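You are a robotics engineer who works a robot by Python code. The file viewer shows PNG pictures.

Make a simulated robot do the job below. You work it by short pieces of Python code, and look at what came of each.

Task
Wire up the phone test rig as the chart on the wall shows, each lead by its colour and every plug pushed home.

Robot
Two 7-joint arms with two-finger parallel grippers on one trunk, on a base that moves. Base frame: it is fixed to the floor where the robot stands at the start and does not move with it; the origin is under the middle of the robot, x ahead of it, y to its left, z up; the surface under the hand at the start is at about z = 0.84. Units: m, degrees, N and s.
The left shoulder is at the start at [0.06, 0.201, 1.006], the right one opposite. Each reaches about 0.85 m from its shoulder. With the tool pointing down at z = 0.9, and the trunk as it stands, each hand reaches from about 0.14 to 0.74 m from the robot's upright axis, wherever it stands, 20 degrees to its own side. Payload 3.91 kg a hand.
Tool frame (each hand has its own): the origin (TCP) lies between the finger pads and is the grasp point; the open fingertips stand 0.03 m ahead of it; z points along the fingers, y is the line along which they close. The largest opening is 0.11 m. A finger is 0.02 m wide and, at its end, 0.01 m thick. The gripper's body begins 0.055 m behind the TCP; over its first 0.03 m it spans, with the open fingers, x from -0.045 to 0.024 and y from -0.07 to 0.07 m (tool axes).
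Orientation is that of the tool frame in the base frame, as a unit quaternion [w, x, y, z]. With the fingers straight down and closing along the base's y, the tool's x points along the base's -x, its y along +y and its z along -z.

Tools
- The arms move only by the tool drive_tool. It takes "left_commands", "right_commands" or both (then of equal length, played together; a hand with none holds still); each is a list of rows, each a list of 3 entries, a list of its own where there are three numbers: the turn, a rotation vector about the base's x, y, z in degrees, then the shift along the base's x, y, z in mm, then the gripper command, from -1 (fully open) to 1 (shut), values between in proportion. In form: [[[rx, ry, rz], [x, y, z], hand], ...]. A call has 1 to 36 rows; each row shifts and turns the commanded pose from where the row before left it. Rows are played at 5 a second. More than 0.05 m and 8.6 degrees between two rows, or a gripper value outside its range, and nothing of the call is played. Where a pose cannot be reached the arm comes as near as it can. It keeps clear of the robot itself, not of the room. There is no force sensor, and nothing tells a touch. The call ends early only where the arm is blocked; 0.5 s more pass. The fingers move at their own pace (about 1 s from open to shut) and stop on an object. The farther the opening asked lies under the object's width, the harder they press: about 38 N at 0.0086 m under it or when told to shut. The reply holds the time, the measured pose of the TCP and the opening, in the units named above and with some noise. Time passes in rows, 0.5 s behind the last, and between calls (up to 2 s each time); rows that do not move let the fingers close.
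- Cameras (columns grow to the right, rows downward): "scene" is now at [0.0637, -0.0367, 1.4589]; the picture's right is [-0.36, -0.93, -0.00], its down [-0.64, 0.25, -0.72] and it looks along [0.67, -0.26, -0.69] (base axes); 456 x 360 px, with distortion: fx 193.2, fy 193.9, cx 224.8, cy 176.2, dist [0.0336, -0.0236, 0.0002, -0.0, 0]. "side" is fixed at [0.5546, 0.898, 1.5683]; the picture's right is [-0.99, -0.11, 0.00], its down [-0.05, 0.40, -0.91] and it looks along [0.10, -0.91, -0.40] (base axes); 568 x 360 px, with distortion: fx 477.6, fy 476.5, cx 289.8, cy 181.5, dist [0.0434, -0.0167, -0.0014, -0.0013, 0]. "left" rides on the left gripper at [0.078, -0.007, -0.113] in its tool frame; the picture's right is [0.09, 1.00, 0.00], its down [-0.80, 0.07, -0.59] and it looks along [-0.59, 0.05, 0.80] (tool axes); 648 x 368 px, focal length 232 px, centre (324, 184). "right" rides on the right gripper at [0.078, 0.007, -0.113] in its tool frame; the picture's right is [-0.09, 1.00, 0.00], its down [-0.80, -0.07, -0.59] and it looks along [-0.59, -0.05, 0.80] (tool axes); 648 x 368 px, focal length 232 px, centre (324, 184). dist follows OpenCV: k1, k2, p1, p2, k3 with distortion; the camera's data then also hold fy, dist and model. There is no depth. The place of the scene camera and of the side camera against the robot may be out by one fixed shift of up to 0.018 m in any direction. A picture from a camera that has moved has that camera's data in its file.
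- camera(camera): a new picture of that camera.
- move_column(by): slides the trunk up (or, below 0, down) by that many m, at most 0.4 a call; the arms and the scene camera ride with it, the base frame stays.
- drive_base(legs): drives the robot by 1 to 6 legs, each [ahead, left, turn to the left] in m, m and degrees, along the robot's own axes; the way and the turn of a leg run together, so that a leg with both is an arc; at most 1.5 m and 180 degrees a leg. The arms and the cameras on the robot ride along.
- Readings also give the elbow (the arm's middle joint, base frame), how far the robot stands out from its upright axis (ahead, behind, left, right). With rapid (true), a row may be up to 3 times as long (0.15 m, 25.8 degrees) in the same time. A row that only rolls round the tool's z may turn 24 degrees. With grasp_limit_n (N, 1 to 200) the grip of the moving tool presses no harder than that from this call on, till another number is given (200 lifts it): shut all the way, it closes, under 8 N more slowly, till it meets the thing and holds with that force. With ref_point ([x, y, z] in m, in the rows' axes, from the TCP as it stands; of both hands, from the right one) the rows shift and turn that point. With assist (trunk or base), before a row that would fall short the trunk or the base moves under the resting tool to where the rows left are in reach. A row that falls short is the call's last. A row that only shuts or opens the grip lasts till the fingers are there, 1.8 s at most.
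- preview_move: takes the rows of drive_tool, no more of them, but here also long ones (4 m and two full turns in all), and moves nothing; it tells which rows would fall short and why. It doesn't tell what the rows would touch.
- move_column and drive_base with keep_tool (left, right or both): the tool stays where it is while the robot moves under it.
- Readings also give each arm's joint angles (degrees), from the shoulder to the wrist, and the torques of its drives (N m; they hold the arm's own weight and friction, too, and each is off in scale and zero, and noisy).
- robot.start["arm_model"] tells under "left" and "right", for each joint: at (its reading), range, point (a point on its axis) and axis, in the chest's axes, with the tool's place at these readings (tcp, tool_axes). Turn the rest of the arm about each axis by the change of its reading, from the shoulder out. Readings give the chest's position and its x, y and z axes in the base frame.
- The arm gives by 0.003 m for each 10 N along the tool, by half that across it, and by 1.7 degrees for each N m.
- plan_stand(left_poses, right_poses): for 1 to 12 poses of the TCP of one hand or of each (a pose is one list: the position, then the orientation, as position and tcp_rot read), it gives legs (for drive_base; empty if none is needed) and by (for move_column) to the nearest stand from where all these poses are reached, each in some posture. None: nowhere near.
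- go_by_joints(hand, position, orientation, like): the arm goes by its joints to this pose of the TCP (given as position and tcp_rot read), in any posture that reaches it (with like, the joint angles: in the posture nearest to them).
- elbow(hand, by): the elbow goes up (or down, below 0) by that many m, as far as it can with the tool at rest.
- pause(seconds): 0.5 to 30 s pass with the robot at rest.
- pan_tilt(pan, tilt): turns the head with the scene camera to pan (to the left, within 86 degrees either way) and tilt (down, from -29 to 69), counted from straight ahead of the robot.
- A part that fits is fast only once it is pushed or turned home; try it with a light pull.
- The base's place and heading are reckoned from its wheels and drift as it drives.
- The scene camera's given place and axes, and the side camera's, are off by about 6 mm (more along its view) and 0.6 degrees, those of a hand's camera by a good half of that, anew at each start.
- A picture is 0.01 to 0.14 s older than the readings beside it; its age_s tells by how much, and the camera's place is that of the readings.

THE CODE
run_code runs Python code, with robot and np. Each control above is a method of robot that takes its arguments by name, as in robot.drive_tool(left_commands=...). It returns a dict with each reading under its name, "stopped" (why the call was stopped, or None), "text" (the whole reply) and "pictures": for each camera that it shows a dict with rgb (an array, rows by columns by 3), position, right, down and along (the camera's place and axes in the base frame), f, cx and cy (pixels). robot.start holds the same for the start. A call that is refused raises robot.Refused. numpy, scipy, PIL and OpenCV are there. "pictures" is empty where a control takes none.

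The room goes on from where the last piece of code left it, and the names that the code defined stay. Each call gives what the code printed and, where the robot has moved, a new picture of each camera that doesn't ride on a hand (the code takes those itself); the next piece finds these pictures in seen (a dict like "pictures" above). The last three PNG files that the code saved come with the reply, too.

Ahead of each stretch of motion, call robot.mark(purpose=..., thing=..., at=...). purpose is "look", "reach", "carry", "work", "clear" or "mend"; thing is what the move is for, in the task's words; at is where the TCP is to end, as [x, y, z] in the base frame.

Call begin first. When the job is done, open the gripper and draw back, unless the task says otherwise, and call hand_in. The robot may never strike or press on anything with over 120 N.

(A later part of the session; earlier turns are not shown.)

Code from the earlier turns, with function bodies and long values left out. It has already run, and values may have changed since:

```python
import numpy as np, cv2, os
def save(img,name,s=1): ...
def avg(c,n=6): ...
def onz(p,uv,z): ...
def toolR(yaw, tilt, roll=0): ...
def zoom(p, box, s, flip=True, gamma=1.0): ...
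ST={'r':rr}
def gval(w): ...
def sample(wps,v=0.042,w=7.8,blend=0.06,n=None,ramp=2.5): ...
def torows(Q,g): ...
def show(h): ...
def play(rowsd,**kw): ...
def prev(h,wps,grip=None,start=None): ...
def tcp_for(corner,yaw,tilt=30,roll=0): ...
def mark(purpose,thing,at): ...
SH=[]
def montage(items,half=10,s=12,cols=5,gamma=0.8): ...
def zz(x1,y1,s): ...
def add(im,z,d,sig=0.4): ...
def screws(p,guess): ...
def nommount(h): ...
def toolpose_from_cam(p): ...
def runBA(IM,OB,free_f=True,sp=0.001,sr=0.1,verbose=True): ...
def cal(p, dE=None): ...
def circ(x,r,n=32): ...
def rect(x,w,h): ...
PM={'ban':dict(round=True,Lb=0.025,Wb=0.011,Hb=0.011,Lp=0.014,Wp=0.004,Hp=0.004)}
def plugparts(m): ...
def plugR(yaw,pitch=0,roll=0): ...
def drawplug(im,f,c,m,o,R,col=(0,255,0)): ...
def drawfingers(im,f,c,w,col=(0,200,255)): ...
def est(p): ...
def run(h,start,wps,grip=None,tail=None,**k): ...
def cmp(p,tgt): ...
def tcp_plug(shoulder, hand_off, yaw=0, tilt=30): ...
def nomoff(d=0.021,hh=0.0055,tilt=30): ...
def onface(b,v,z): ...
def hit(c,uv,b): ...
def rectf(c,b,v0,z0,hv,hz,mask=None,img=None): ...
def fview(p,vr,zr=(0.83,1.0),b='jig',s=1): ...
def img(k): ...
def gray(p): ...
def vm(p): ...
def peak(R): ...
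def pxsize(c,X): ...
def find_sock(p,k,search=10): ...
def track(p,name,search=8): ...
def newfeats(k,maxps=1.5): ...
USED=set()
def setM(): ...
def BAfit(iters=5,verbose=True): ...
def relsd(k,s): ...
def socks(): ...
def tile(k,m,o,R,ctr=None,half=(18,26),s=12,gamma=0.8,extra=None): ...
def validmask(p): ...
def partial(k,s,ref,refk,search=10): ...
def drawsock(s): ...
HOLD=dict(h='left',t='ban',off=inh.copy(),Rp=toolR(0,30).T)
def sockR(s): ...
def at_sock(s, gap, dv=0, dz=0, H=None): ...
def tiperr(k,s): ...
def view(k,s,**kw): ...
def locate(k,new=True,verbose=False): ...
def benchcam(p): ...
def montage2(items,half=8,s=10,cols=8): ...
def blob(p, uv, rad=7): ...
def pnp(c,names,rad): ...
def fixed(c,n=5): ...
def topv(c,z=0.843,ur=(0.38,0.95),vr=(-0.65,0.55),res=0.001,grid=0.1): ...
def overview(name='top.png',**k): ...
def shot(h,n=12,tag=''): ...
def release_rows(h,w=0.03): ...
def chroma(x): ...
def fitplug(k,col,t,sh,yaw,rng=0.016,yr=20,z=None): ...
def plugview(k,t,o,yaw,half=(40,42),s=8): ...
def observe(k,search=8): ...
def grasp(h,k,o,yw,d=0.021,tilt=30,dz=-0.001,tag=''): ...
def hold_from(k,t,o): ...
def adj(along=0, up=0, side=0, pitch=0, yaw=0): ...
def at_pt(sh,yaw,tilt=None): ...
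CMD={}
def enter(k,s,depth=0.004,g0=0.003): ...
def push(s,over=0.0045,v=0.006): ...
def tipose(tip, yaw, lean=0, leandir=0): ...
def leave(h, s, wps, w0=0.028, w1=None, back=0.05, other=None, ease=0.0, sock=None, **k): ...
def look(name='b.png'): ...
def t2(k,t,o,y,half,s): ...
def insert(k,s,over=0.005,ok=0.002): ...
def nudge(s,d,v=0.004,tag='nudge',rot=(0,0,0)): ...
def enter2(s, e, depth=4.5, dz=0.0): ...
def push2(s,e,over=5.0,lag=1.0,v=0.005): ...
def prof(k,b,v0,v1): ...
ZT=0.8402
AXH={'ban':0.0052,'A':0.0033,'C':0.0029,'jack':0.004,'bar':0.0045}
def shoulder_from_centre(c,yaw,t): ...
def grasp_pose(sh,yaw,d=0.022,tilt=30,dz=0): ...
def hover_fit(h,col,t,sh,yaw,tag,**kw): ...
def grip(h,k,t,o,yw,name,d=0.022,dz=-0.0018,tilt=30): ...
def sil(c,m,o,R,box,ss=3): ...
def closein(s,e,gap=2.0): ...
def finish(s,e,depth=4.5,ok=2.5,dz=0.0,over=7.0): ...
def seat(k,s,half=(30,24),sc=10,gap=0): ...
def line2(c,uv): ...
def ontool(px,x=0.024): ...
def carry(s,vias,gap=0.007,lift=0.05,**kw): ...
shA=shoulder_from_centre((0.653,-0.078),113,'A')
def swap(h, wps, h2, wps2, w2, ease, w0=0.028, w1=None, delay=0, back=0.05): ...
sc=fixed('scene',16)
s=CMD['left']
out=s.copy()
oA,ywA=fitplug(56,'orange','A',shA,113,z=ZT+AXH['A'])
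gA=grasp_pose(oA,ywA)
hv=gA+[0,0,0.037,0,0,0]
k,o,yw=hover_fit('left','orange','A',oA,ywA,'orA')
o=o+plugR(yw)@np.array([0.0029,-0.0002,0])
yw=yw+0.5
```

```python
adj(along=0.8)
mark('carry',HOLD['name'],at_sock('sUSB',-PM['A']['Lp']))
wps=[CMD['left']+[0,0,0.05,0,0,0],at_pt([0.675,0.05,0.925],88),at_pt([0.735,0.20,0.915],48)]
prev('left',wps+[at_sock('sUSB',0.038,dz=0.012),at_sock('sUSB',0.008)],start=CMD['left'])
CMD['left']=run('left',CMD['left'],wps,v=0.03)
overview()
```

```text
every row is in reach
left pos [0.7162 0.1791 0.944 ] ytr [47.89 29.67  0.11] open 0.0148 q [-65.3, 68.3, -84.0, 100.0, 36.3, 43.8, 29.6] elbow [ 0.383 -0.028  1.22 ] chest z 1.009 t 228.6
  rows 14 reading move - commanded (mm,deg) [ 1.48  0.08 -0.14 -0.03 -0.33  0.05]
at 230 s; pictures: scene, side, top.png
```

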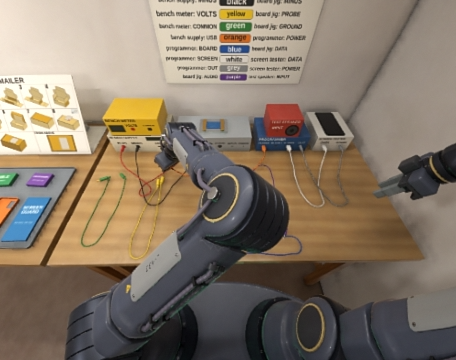

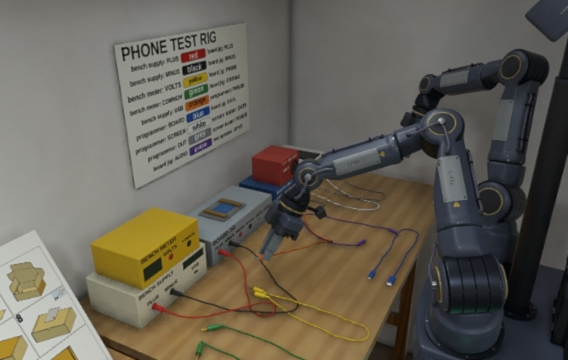

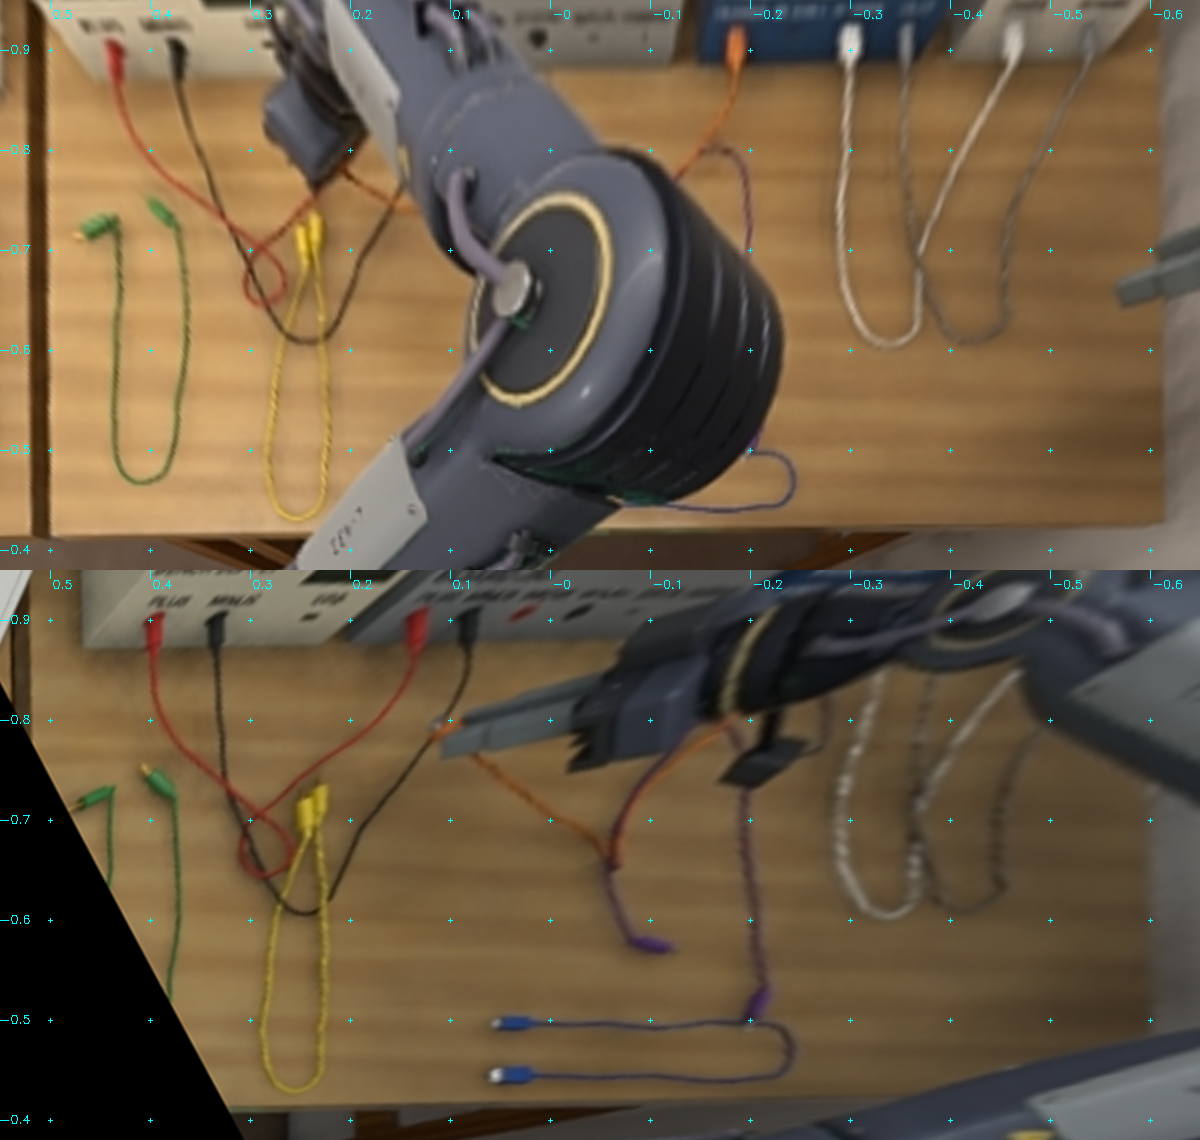

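```python
sd=fixed('side',16)
im=cv2.resize(sd['rgb'][185:285,245:405],None,fx=8,fy=8,interpolation=cv2.INTER_CUBIC); im=(255*(im/255.)**0.75).astype(np.uint8); save(im,'a.png')
p=avg('right',10); q=avg('left',10); save(np.vstack([cv2.resize(p['rgb'][::-1,::-1],None,fx=2,fy=2,interpolation=cv2.INTER_CUBIC),cv2.resize(q['rgb'][::-1,::-1],None,fx=2,fy=2,interpolation=cv2.INTER_CUBIC)]),'b.png')
```

```text
at 231 s; pictures: a.png, b.png
```

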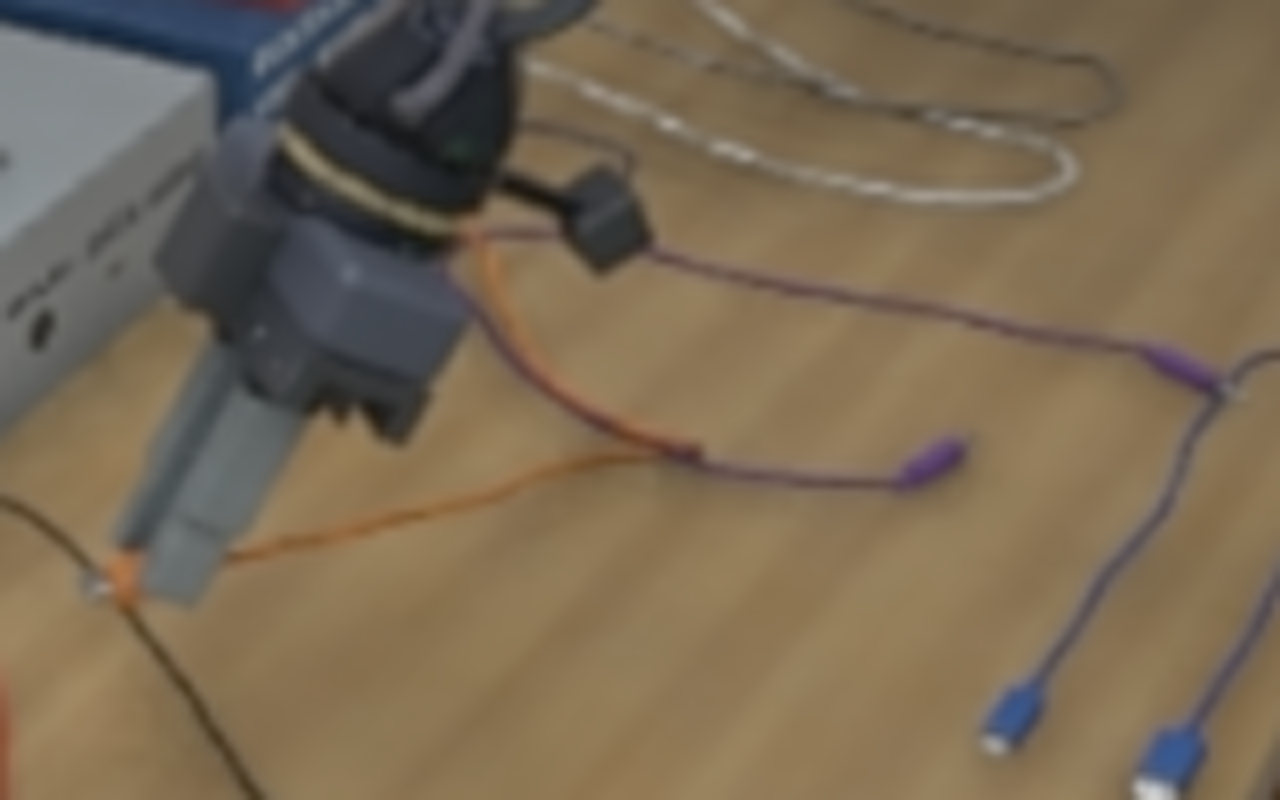

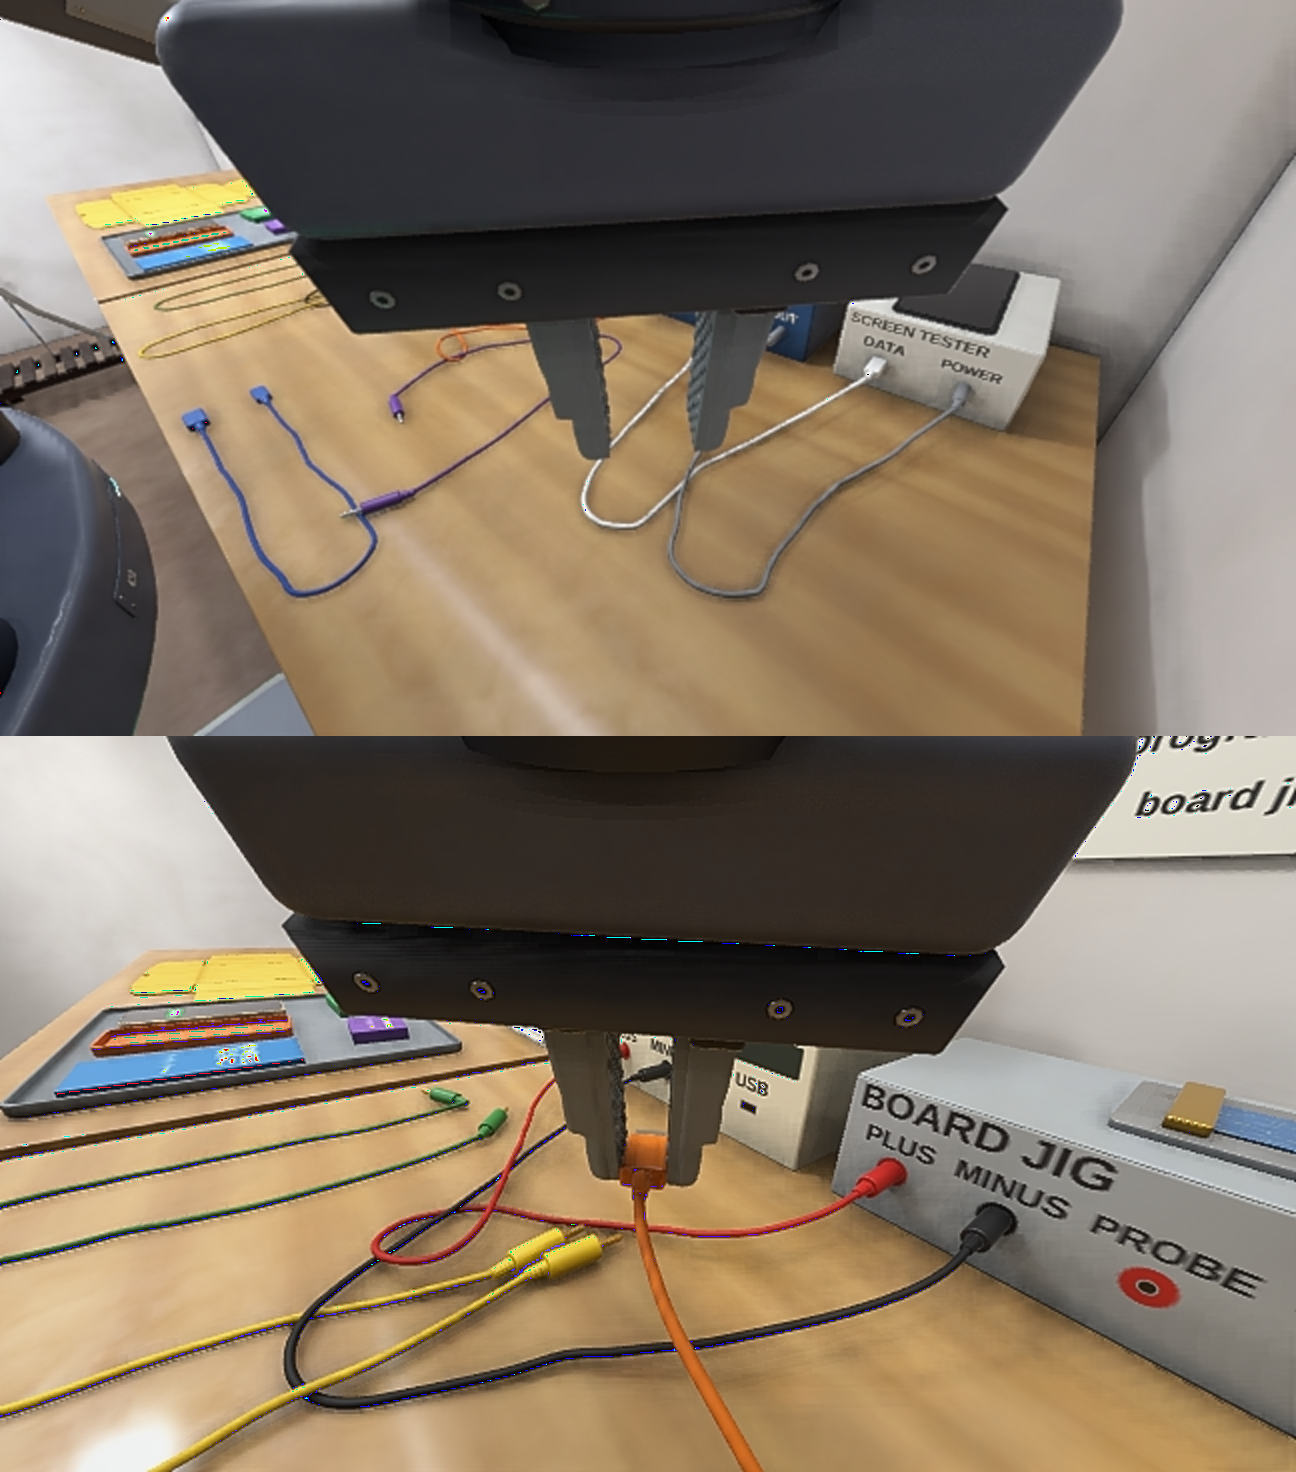

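```python
kr=shot('right',n=16,tag='loop look')
im=zoom(SH[kr],(360,140,470,215),11,gamma=0.85)[0]; save(im,'a.png')
c=cal(SH[kr]); 
for px in [(421,195),(415,195),(429,195),(421,187)]: print(px,np.round(onz(c,np.array(px,float),ZT+0.004),3))
```

```text
shot 79 right loop look
(421, 195) [ 0.671 -0.031  0.844]
(415, 195) [ 0.68  -0.042  0.844]
(429, 195) [ 0.66  -0.016  0.844]
(421, 187) [ 0.653 -0.063  0.844]
at 231 s; pictures: a.png
```

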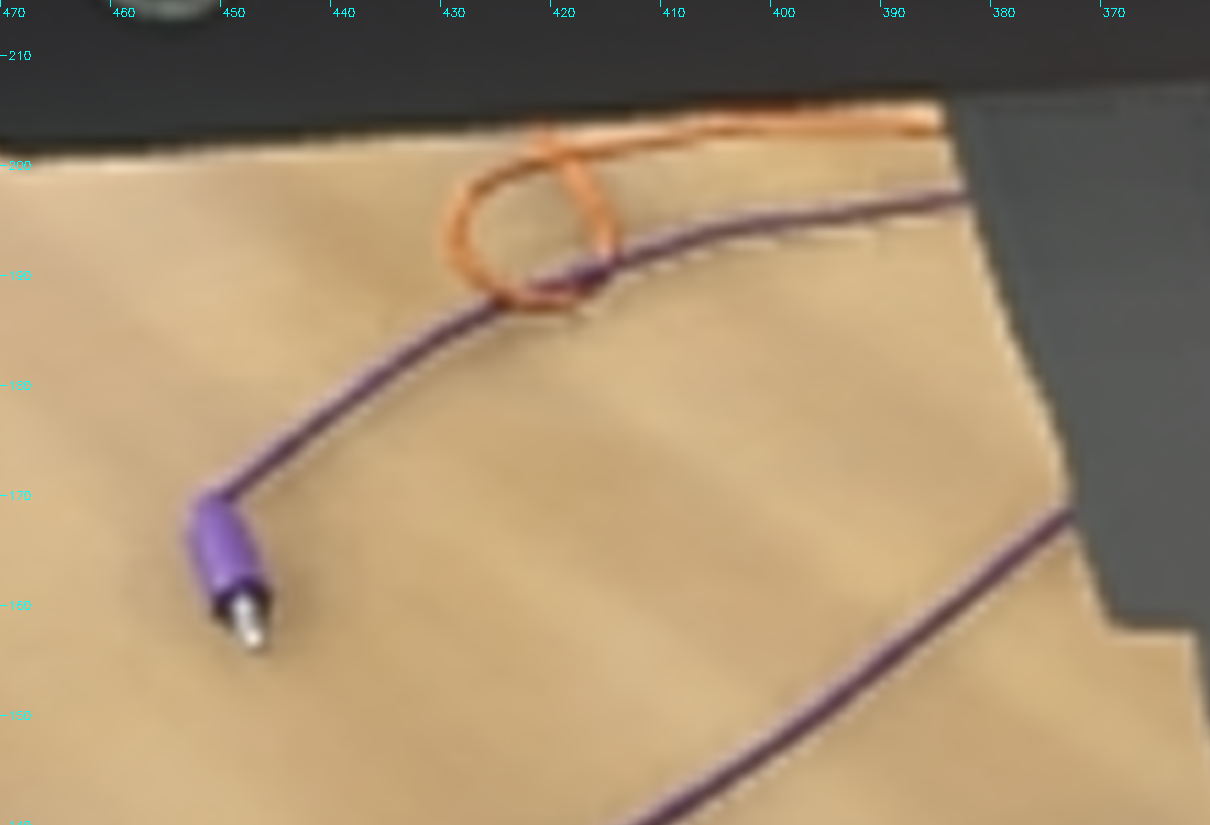

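```python
k=carry('sUSB',[at_pt([0.79,0.255,0.905],15)],gap=0.008,lift=0,v=0.02)
e=tiperr(k,'sUSB'); save(view(k,'sUSB'),'a.png')
kr=shot('right',n=12,tag='loop look'); save(zoom(SH[kr],(340,130,480,225),8,gamma=0.85)[0],'b.png'); overview()
```

```text
left pos [0.8283 0.2696 0.8986] ytr [ 1.04 29.79 -0.12] open 0.0148 q [-22.5, 47.3, -46.1, 84.6, 34.4, 27.7, -32.8] elbow [0.483 0.186 1.254] chest z 1.0083 t 233.4
  rows 12 reading move - commanded (mm,deg) [-2.27  0.96 -1.57  0.21  0.05 -0.23]
shot 80 left near sUSB
  located 80 (1, 28) new 2 rms 0.03 dE [-0.04 -0.27  0.51 -0.01  0.04 -0.03]
  true-tgt [-2.26  2.5   0.34  0.2  -0.28 -0.06]
  tip - socket (u,v,z) mm [-10.32   2.64   0.15] plug yaw/pitch/roll [ 0.2  -0.28 -0.06]
shot 81 right loop look
at 235 s; pictures: scene, side, a.png, b.png, top.png
```

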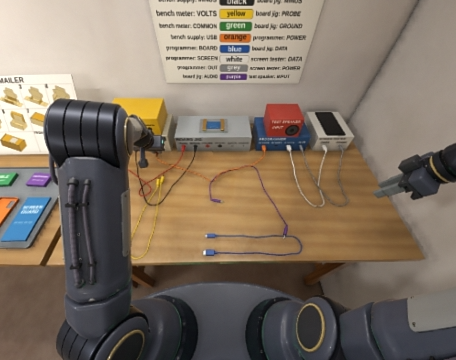

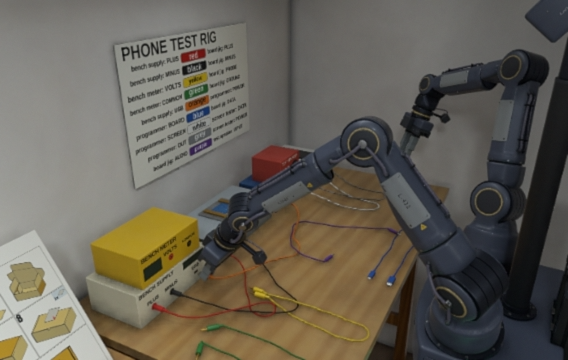

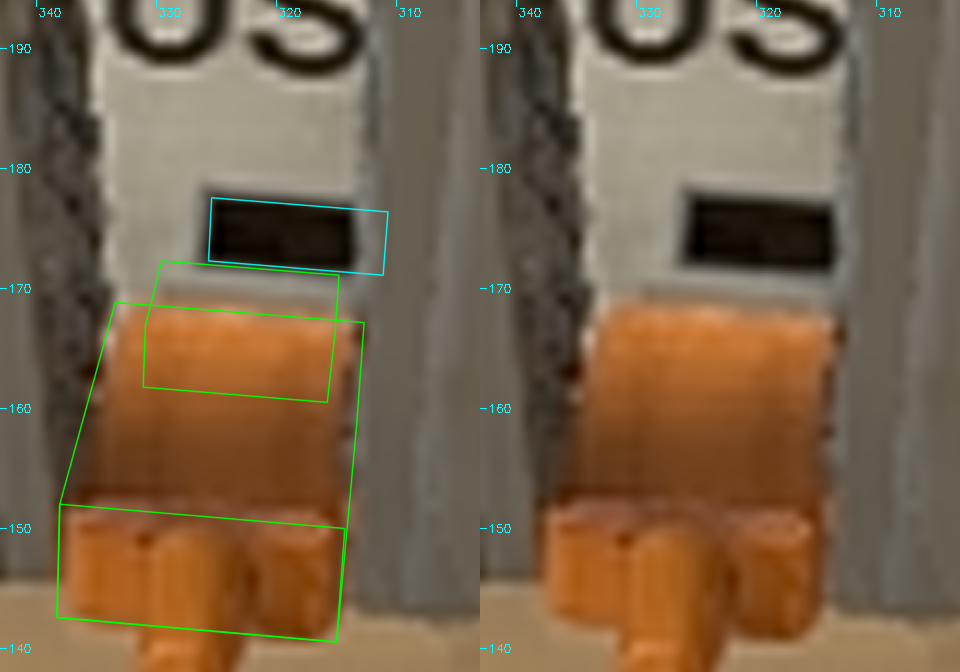

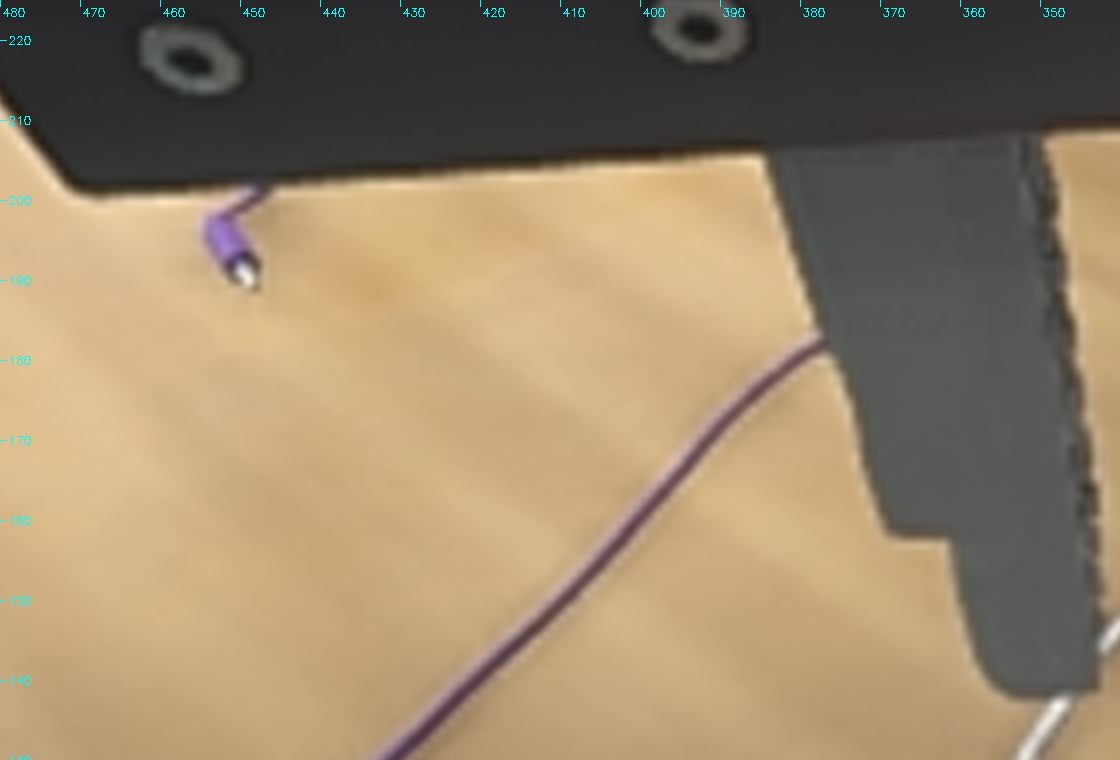

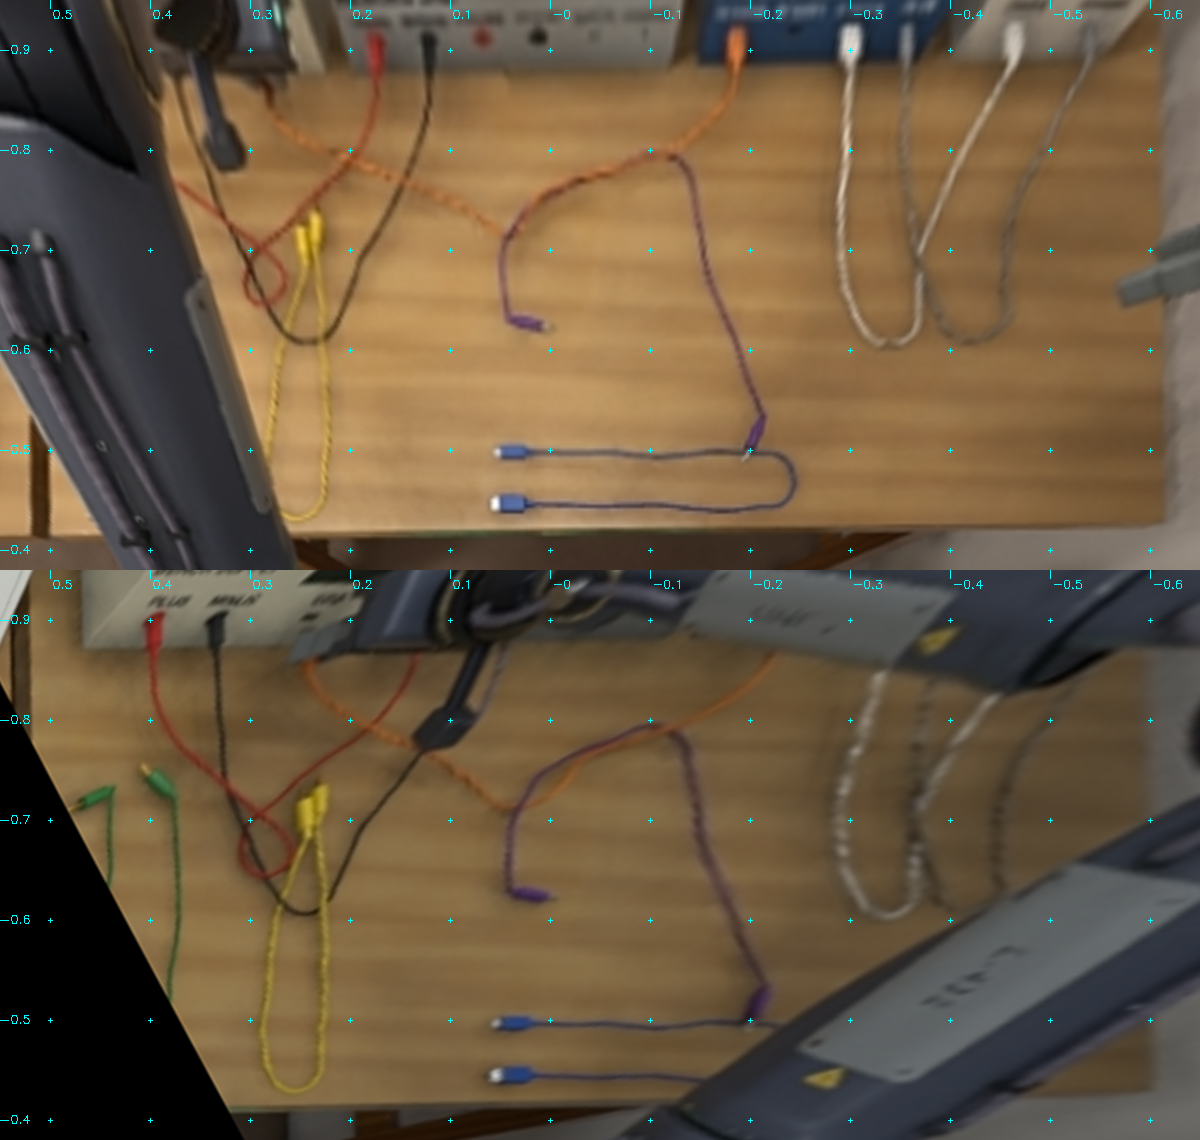

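```python
adj(along=0.3)
SH.append(SH[80]); SH.pop()
def closein(s,e,gap=2.0,k0=None,gain=(1,0.85,0.85)):
    h=HOLD['h']; k0=max(i for i,p in enumerate(SH) if p['h']==h) if k0 is None else k0
    d=at_sock(s,gap/1000)-est(SH[k0]); d[:3]*=gain; b=CMD[h]+d
    play({h:torows(sample([CMD[h],b],v=0.004,ramp=1),1.0)+[[[0,0,0],[0,0,0],1.0]]}); CMD[h]=b
    k=shot(h,tag='close '+s); locate(k,new=False); HOLD['t0']=np.array(ST['r'][h+'_joint torques']); return k,tiperr(k,s)
k1,e=closein('sUSB',e,gap=1.8); save(view(k1,'sUSB'),'a.png')
```

```text
shot 82 left close sUSB
  located 82 (1, 30) new 0 rms 0.03 dE [ 0.3  -1.37  0.11 -0.03  0.03 -0.05]
  tip - socket (u,v,z) mm [-1.53  0.86  0.48] plug yaw/pitch/roll [-0.32  0.09 -0.04]
at 236 s; pictures: scene, side, a.png
```

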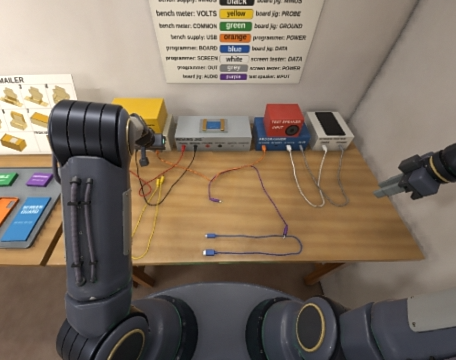

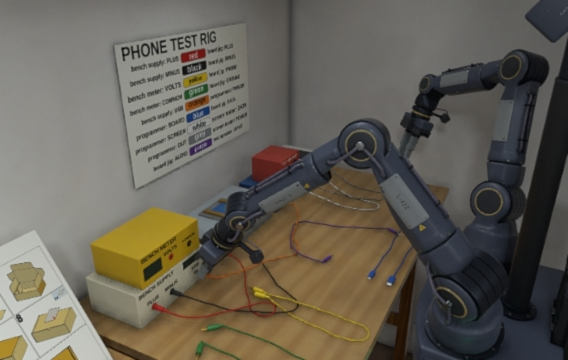

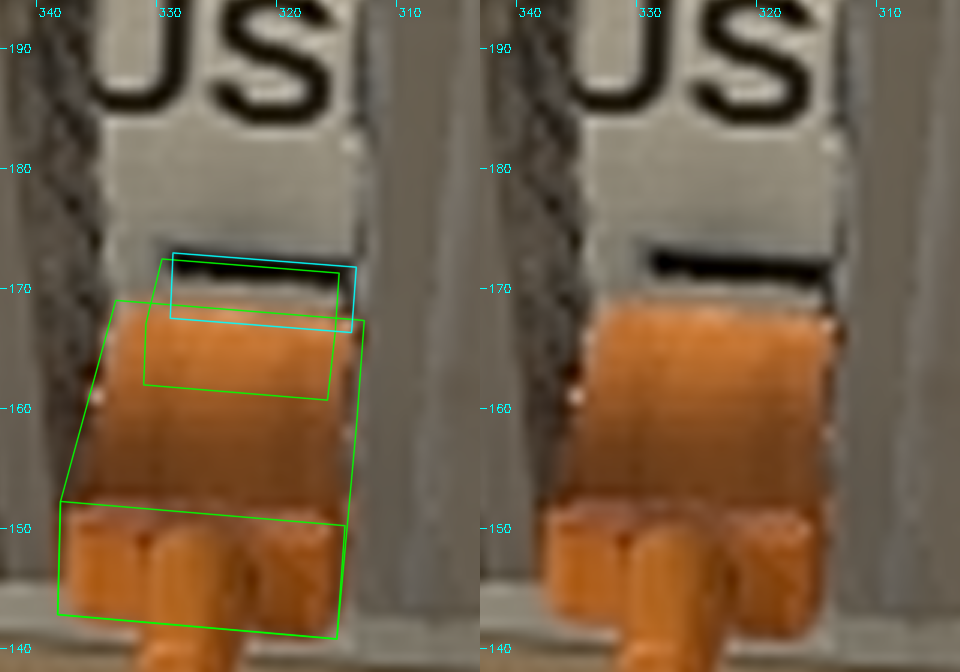

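```python
k1,k2,e=finish('sUSB',e,depth=5.0,ok=2.5,dz=0.25,over=7.5)
```

```text
shot 83 left enter sUSB
  located 83 (1, 30) new 0 rms 0.03 dE [0.04 0.61 0.24 0.04 0.04 0.07]
  dtorque [ 0.55 -0.27 -0.99 -0.93 -0.11 -0.47  0.12]
  tip - socket (u,v,z) mm [ 2.78 -0.11  0.26] plug yaw/pitch/roll [-0.38  0.03 -0.11]
shot 84 left home sUSB
  located 84 (1, 34) new 0 rms 0.03 dE [ 0.09 -1.22  0.01  0.05 -0.05 -0.04]
  dtorque [-1.41 -1.33  0.09 -5.34  0.61 -2.26  0.09]
  tip - socket (u,v,z) mm [ 9.63 -0.11  0.17] plug yaw/pitch/roll [-0.23 -0.84 -0.14]
  lag along 10.1
at 238 s; pictures: scene, side, a.png
```

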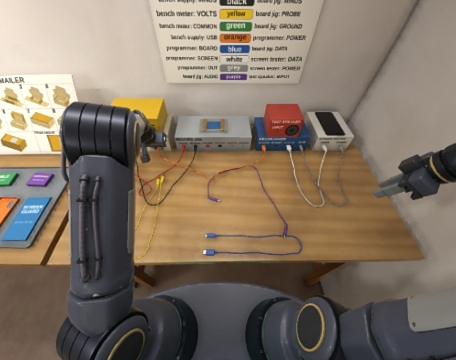

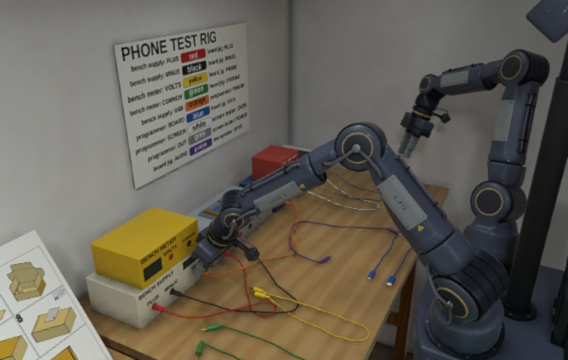

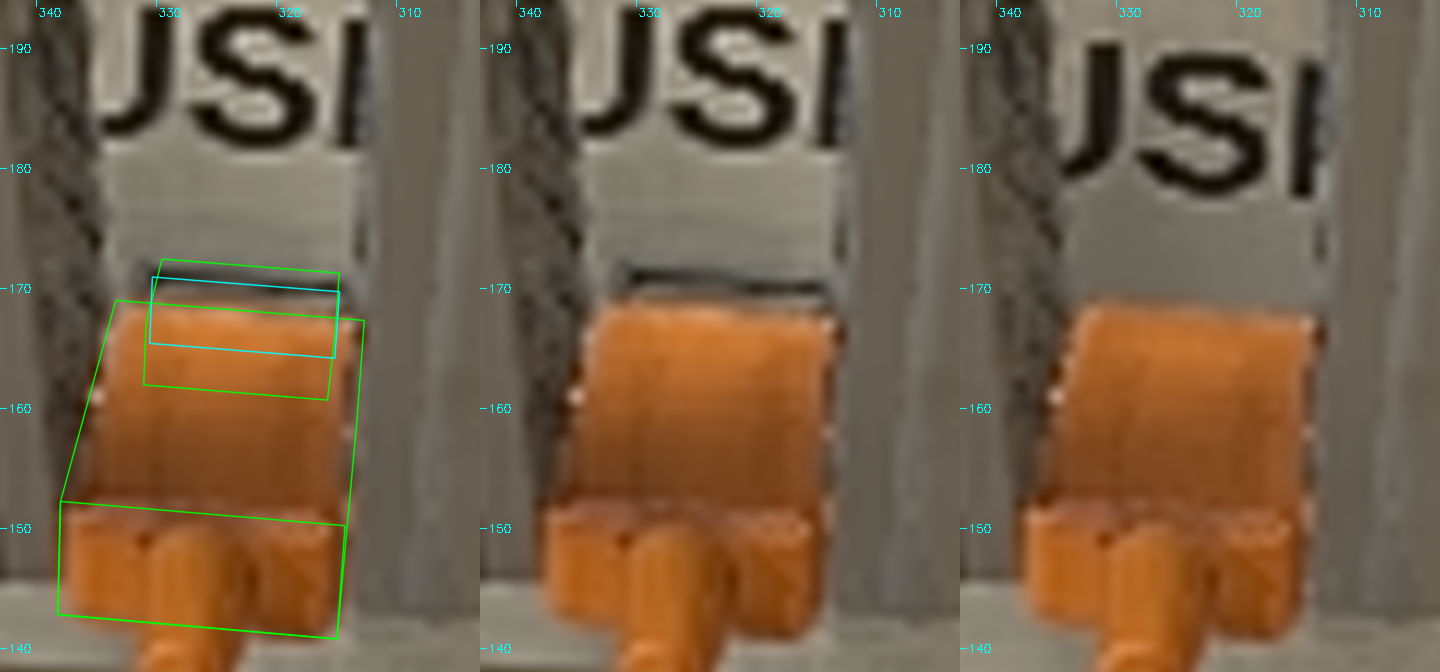

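```python
USED.add('sUSB')
gp=grasp_pose(np.array([0.655,0.230,0]),-2,d=0.0); hv=gp+[0.012,0,0.04,0,0,0]
mark('reach','yellow lead',gp)
leave('left',CMD['left'],[np.array([0.735,0.245,0.95,0,30,0]),hv],w0=0.032,w1=0.016,ease=0.0088)
k=shot('left',tag='hover yellow'); locate(k)
save(zoom(SH[k],(0,0,648,368),2)[0],'a.png')
save(topv(cal(SH[k]),z=0.844,ur=(0.59,0.78),vr=(0.13,0.33),res=0.0002,grid=0.01),'b.png')
```

```text
left pos [0.6547 0.2315 0.9108] ytr [-2.17 29.91  0.15] open 0.0155 q [-44.0, 24.8, -54.9, 122.9, 25.3, 10.9, -32.8] elbow [0.358 0.213 1.327] chest z 1.0069 t 241.3
shot 85 left hover yellow
  located 85 (3, 25) new 0 rms 0.10 dE [-0.31 -0.46 -0.39 -0.04  0.    0.01]
at 241 s; pictures: scene, side, a.png, b.png
```

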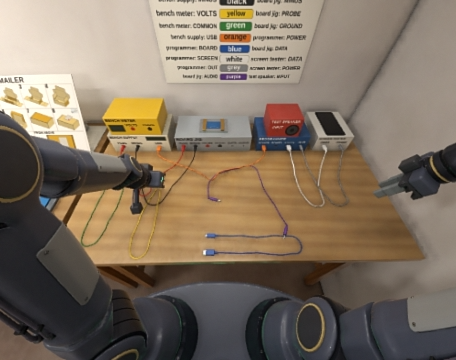

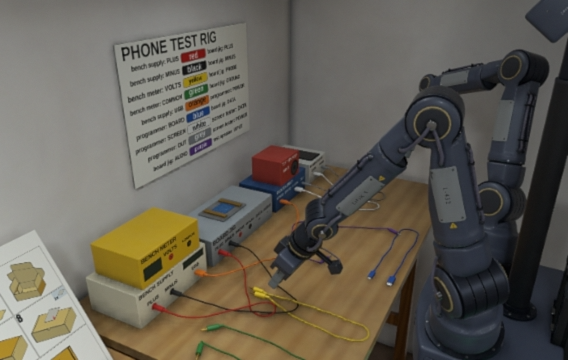

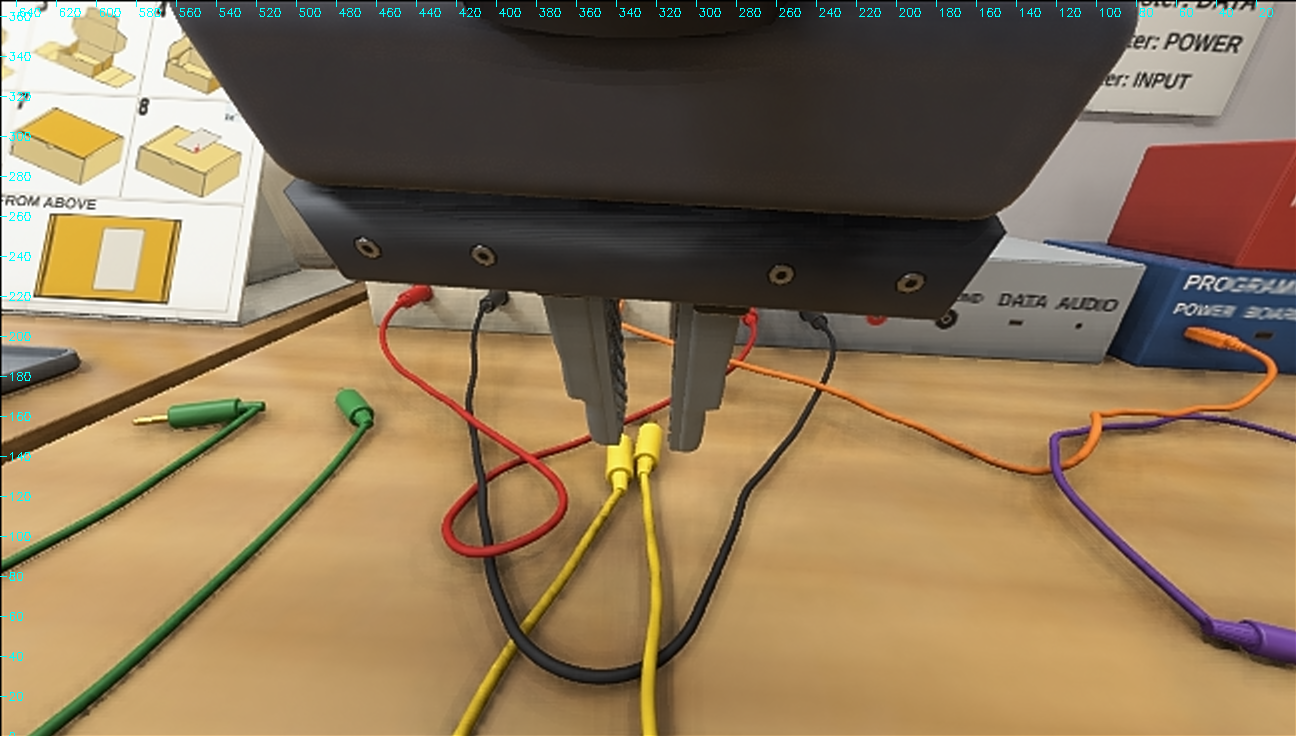

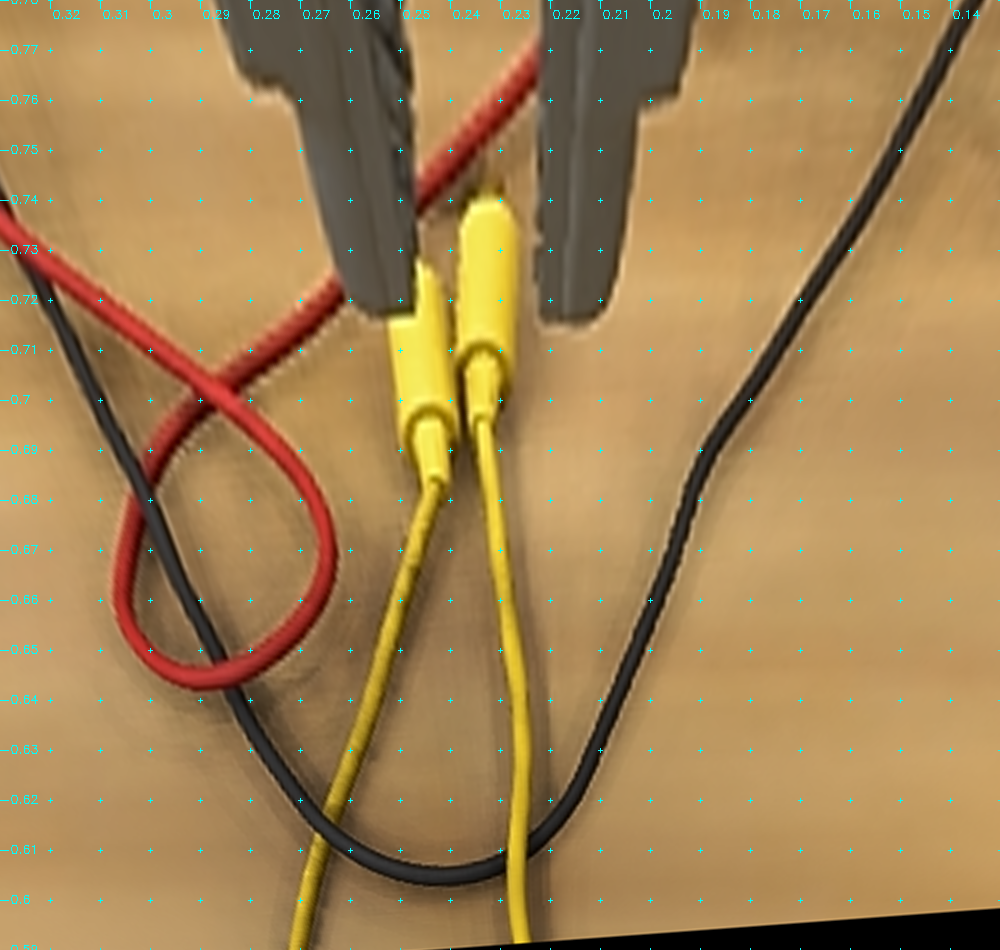

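```python
s=est(SH[k]); gp=grasp_pose(np.array([0.657,0.2282,0]),2,d=0.0,dz=-0.0012)
mark('reach','yellow lead',gp)
tg=run('left',s,[gp+[0,0,0.012,0,0,0],gp],grip=gval(0.011),tail=[gval(0.011),1.0],v=0.018,blend=0.008,ramp=1.5)
k2=shot('left',tag='pinch yellow'); save(zoom(SH[k2],(224,60,424,230),5)[0],'a.png'); CMD['left']=tg
```

```text
left pos [0.6525 0.2263 0.8703] ytr [ 1.75 29.89 -0.06] open 0.0018 q [-33.2, 28.7, -42.6, 125.2, 29.4, 1.2, -32.4] elbow [0.391 0.215 1.312] chest z 1.0069 t 243.1
  rows 6 reading move - commanded (mm,deg) [ 1.99 -0.38  1.   -0.12 -0.19 -0.09]
shot 86 left pinch yellow
at 243 s; pictures: scene, side, a.png
```

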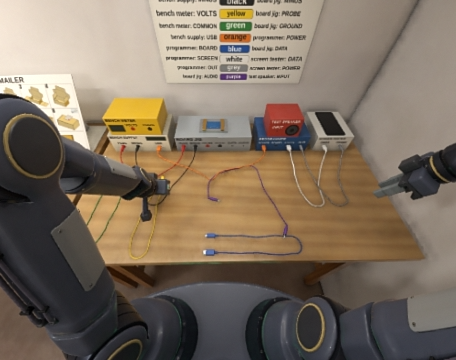

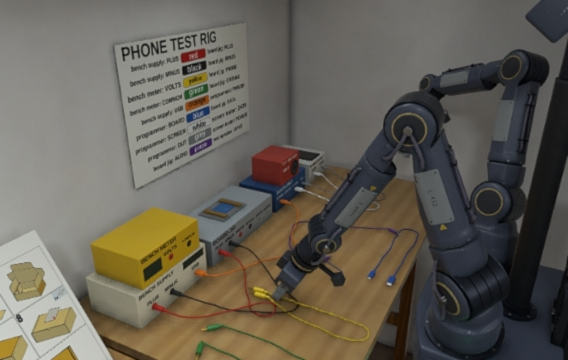

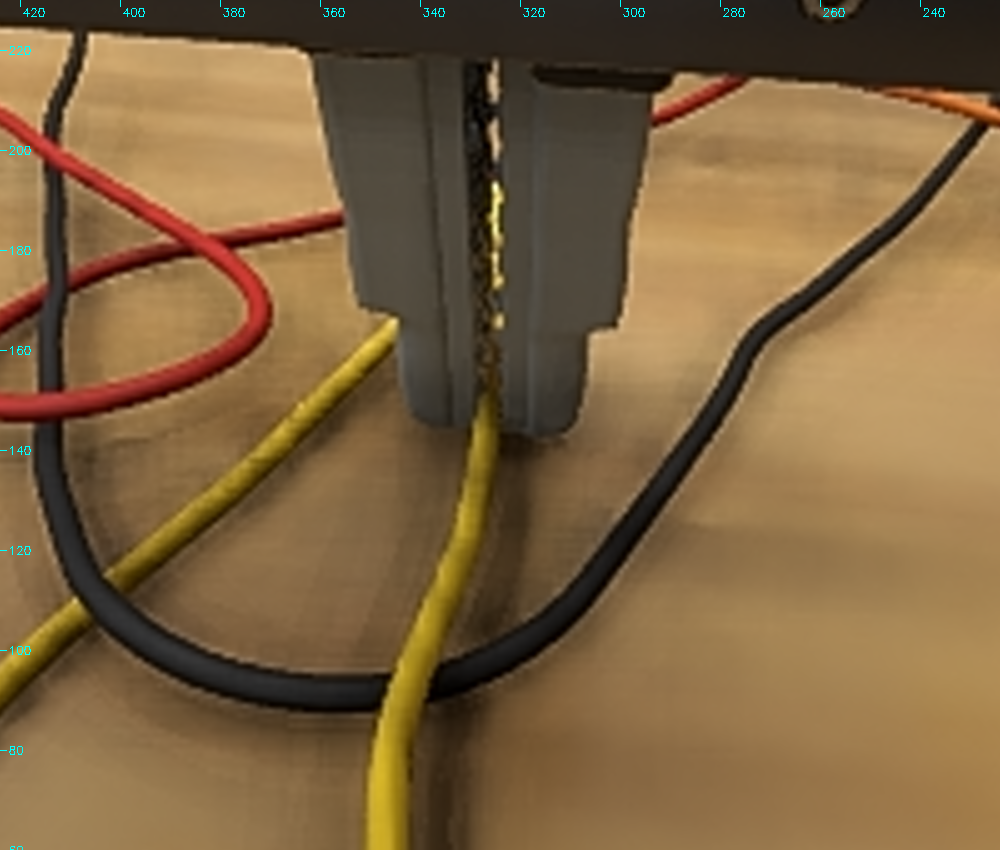

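```python
s=CMD['left']; end=s+[-0.056,-0.006,0.014,0,0,0]
mark('work','yellow lead',end)
CMD['left']=run('left',s,[s+[-0.012,-0.001,0.013,0,0,0],end],v=0.014,blend=0.008,ramp=1.5)
sh=np.array([0.7215,0.2475,ZT+AXH['ban']]); g=grasp_pose(sh,6); hv=g+[-0.008,0,0.04,0,0,0]
mark('reach','yellow lead plug for bench meter VOLTS',g)
leave('left',CMD['left'],[hv],w0=0.012,w1=0.022,back=0.028)
k,o,yw=hover_fit('left','yellow','ban',sh,6,'ye2',rng=0.005)
save(topv(cal(SH[k]),z=0.845,ur=(0.60,0.76),vr=(0.16,0.32),res=0.0002,grid=0.01),'top.png')
```

```text
left pos [0.5967 0.2206 0.8849] ytr [ 1.75 29.89 -0.06] open 0.0018 q [-48.0, 22.5, -55.2, 135.6, 28.4, -0.5, -31.2] elbow [0.344 0.215 1.331] chest z 1.0069 t 244.6
  rows 6 reading move - commanded (mm,deg) [0.17 0.33 0.6  0.   0.   0.  ]
left pos [0.6901 0.2439 0.9119] ytr [ 5.61 29.95  0.  ] open 0.0216 q [-44.4, 32.7, -58.7, 116.0, 33.4, 14.2, -30.6] elbow [0.385 0.175 1.316] chest z 1.0072 t 246.9
shot 87 left hover ye2
  located 87 (4, 12) new 1 rms 0.07 dE [ 0.9   0.36  0.01 -0.04  0.05 -0.01]
  plug shoulder [0.688  0.2366 0.8454] yaw 27.8 cost 206
at 247 s; pictures: scene, side, a.png, b.png, top.png
```

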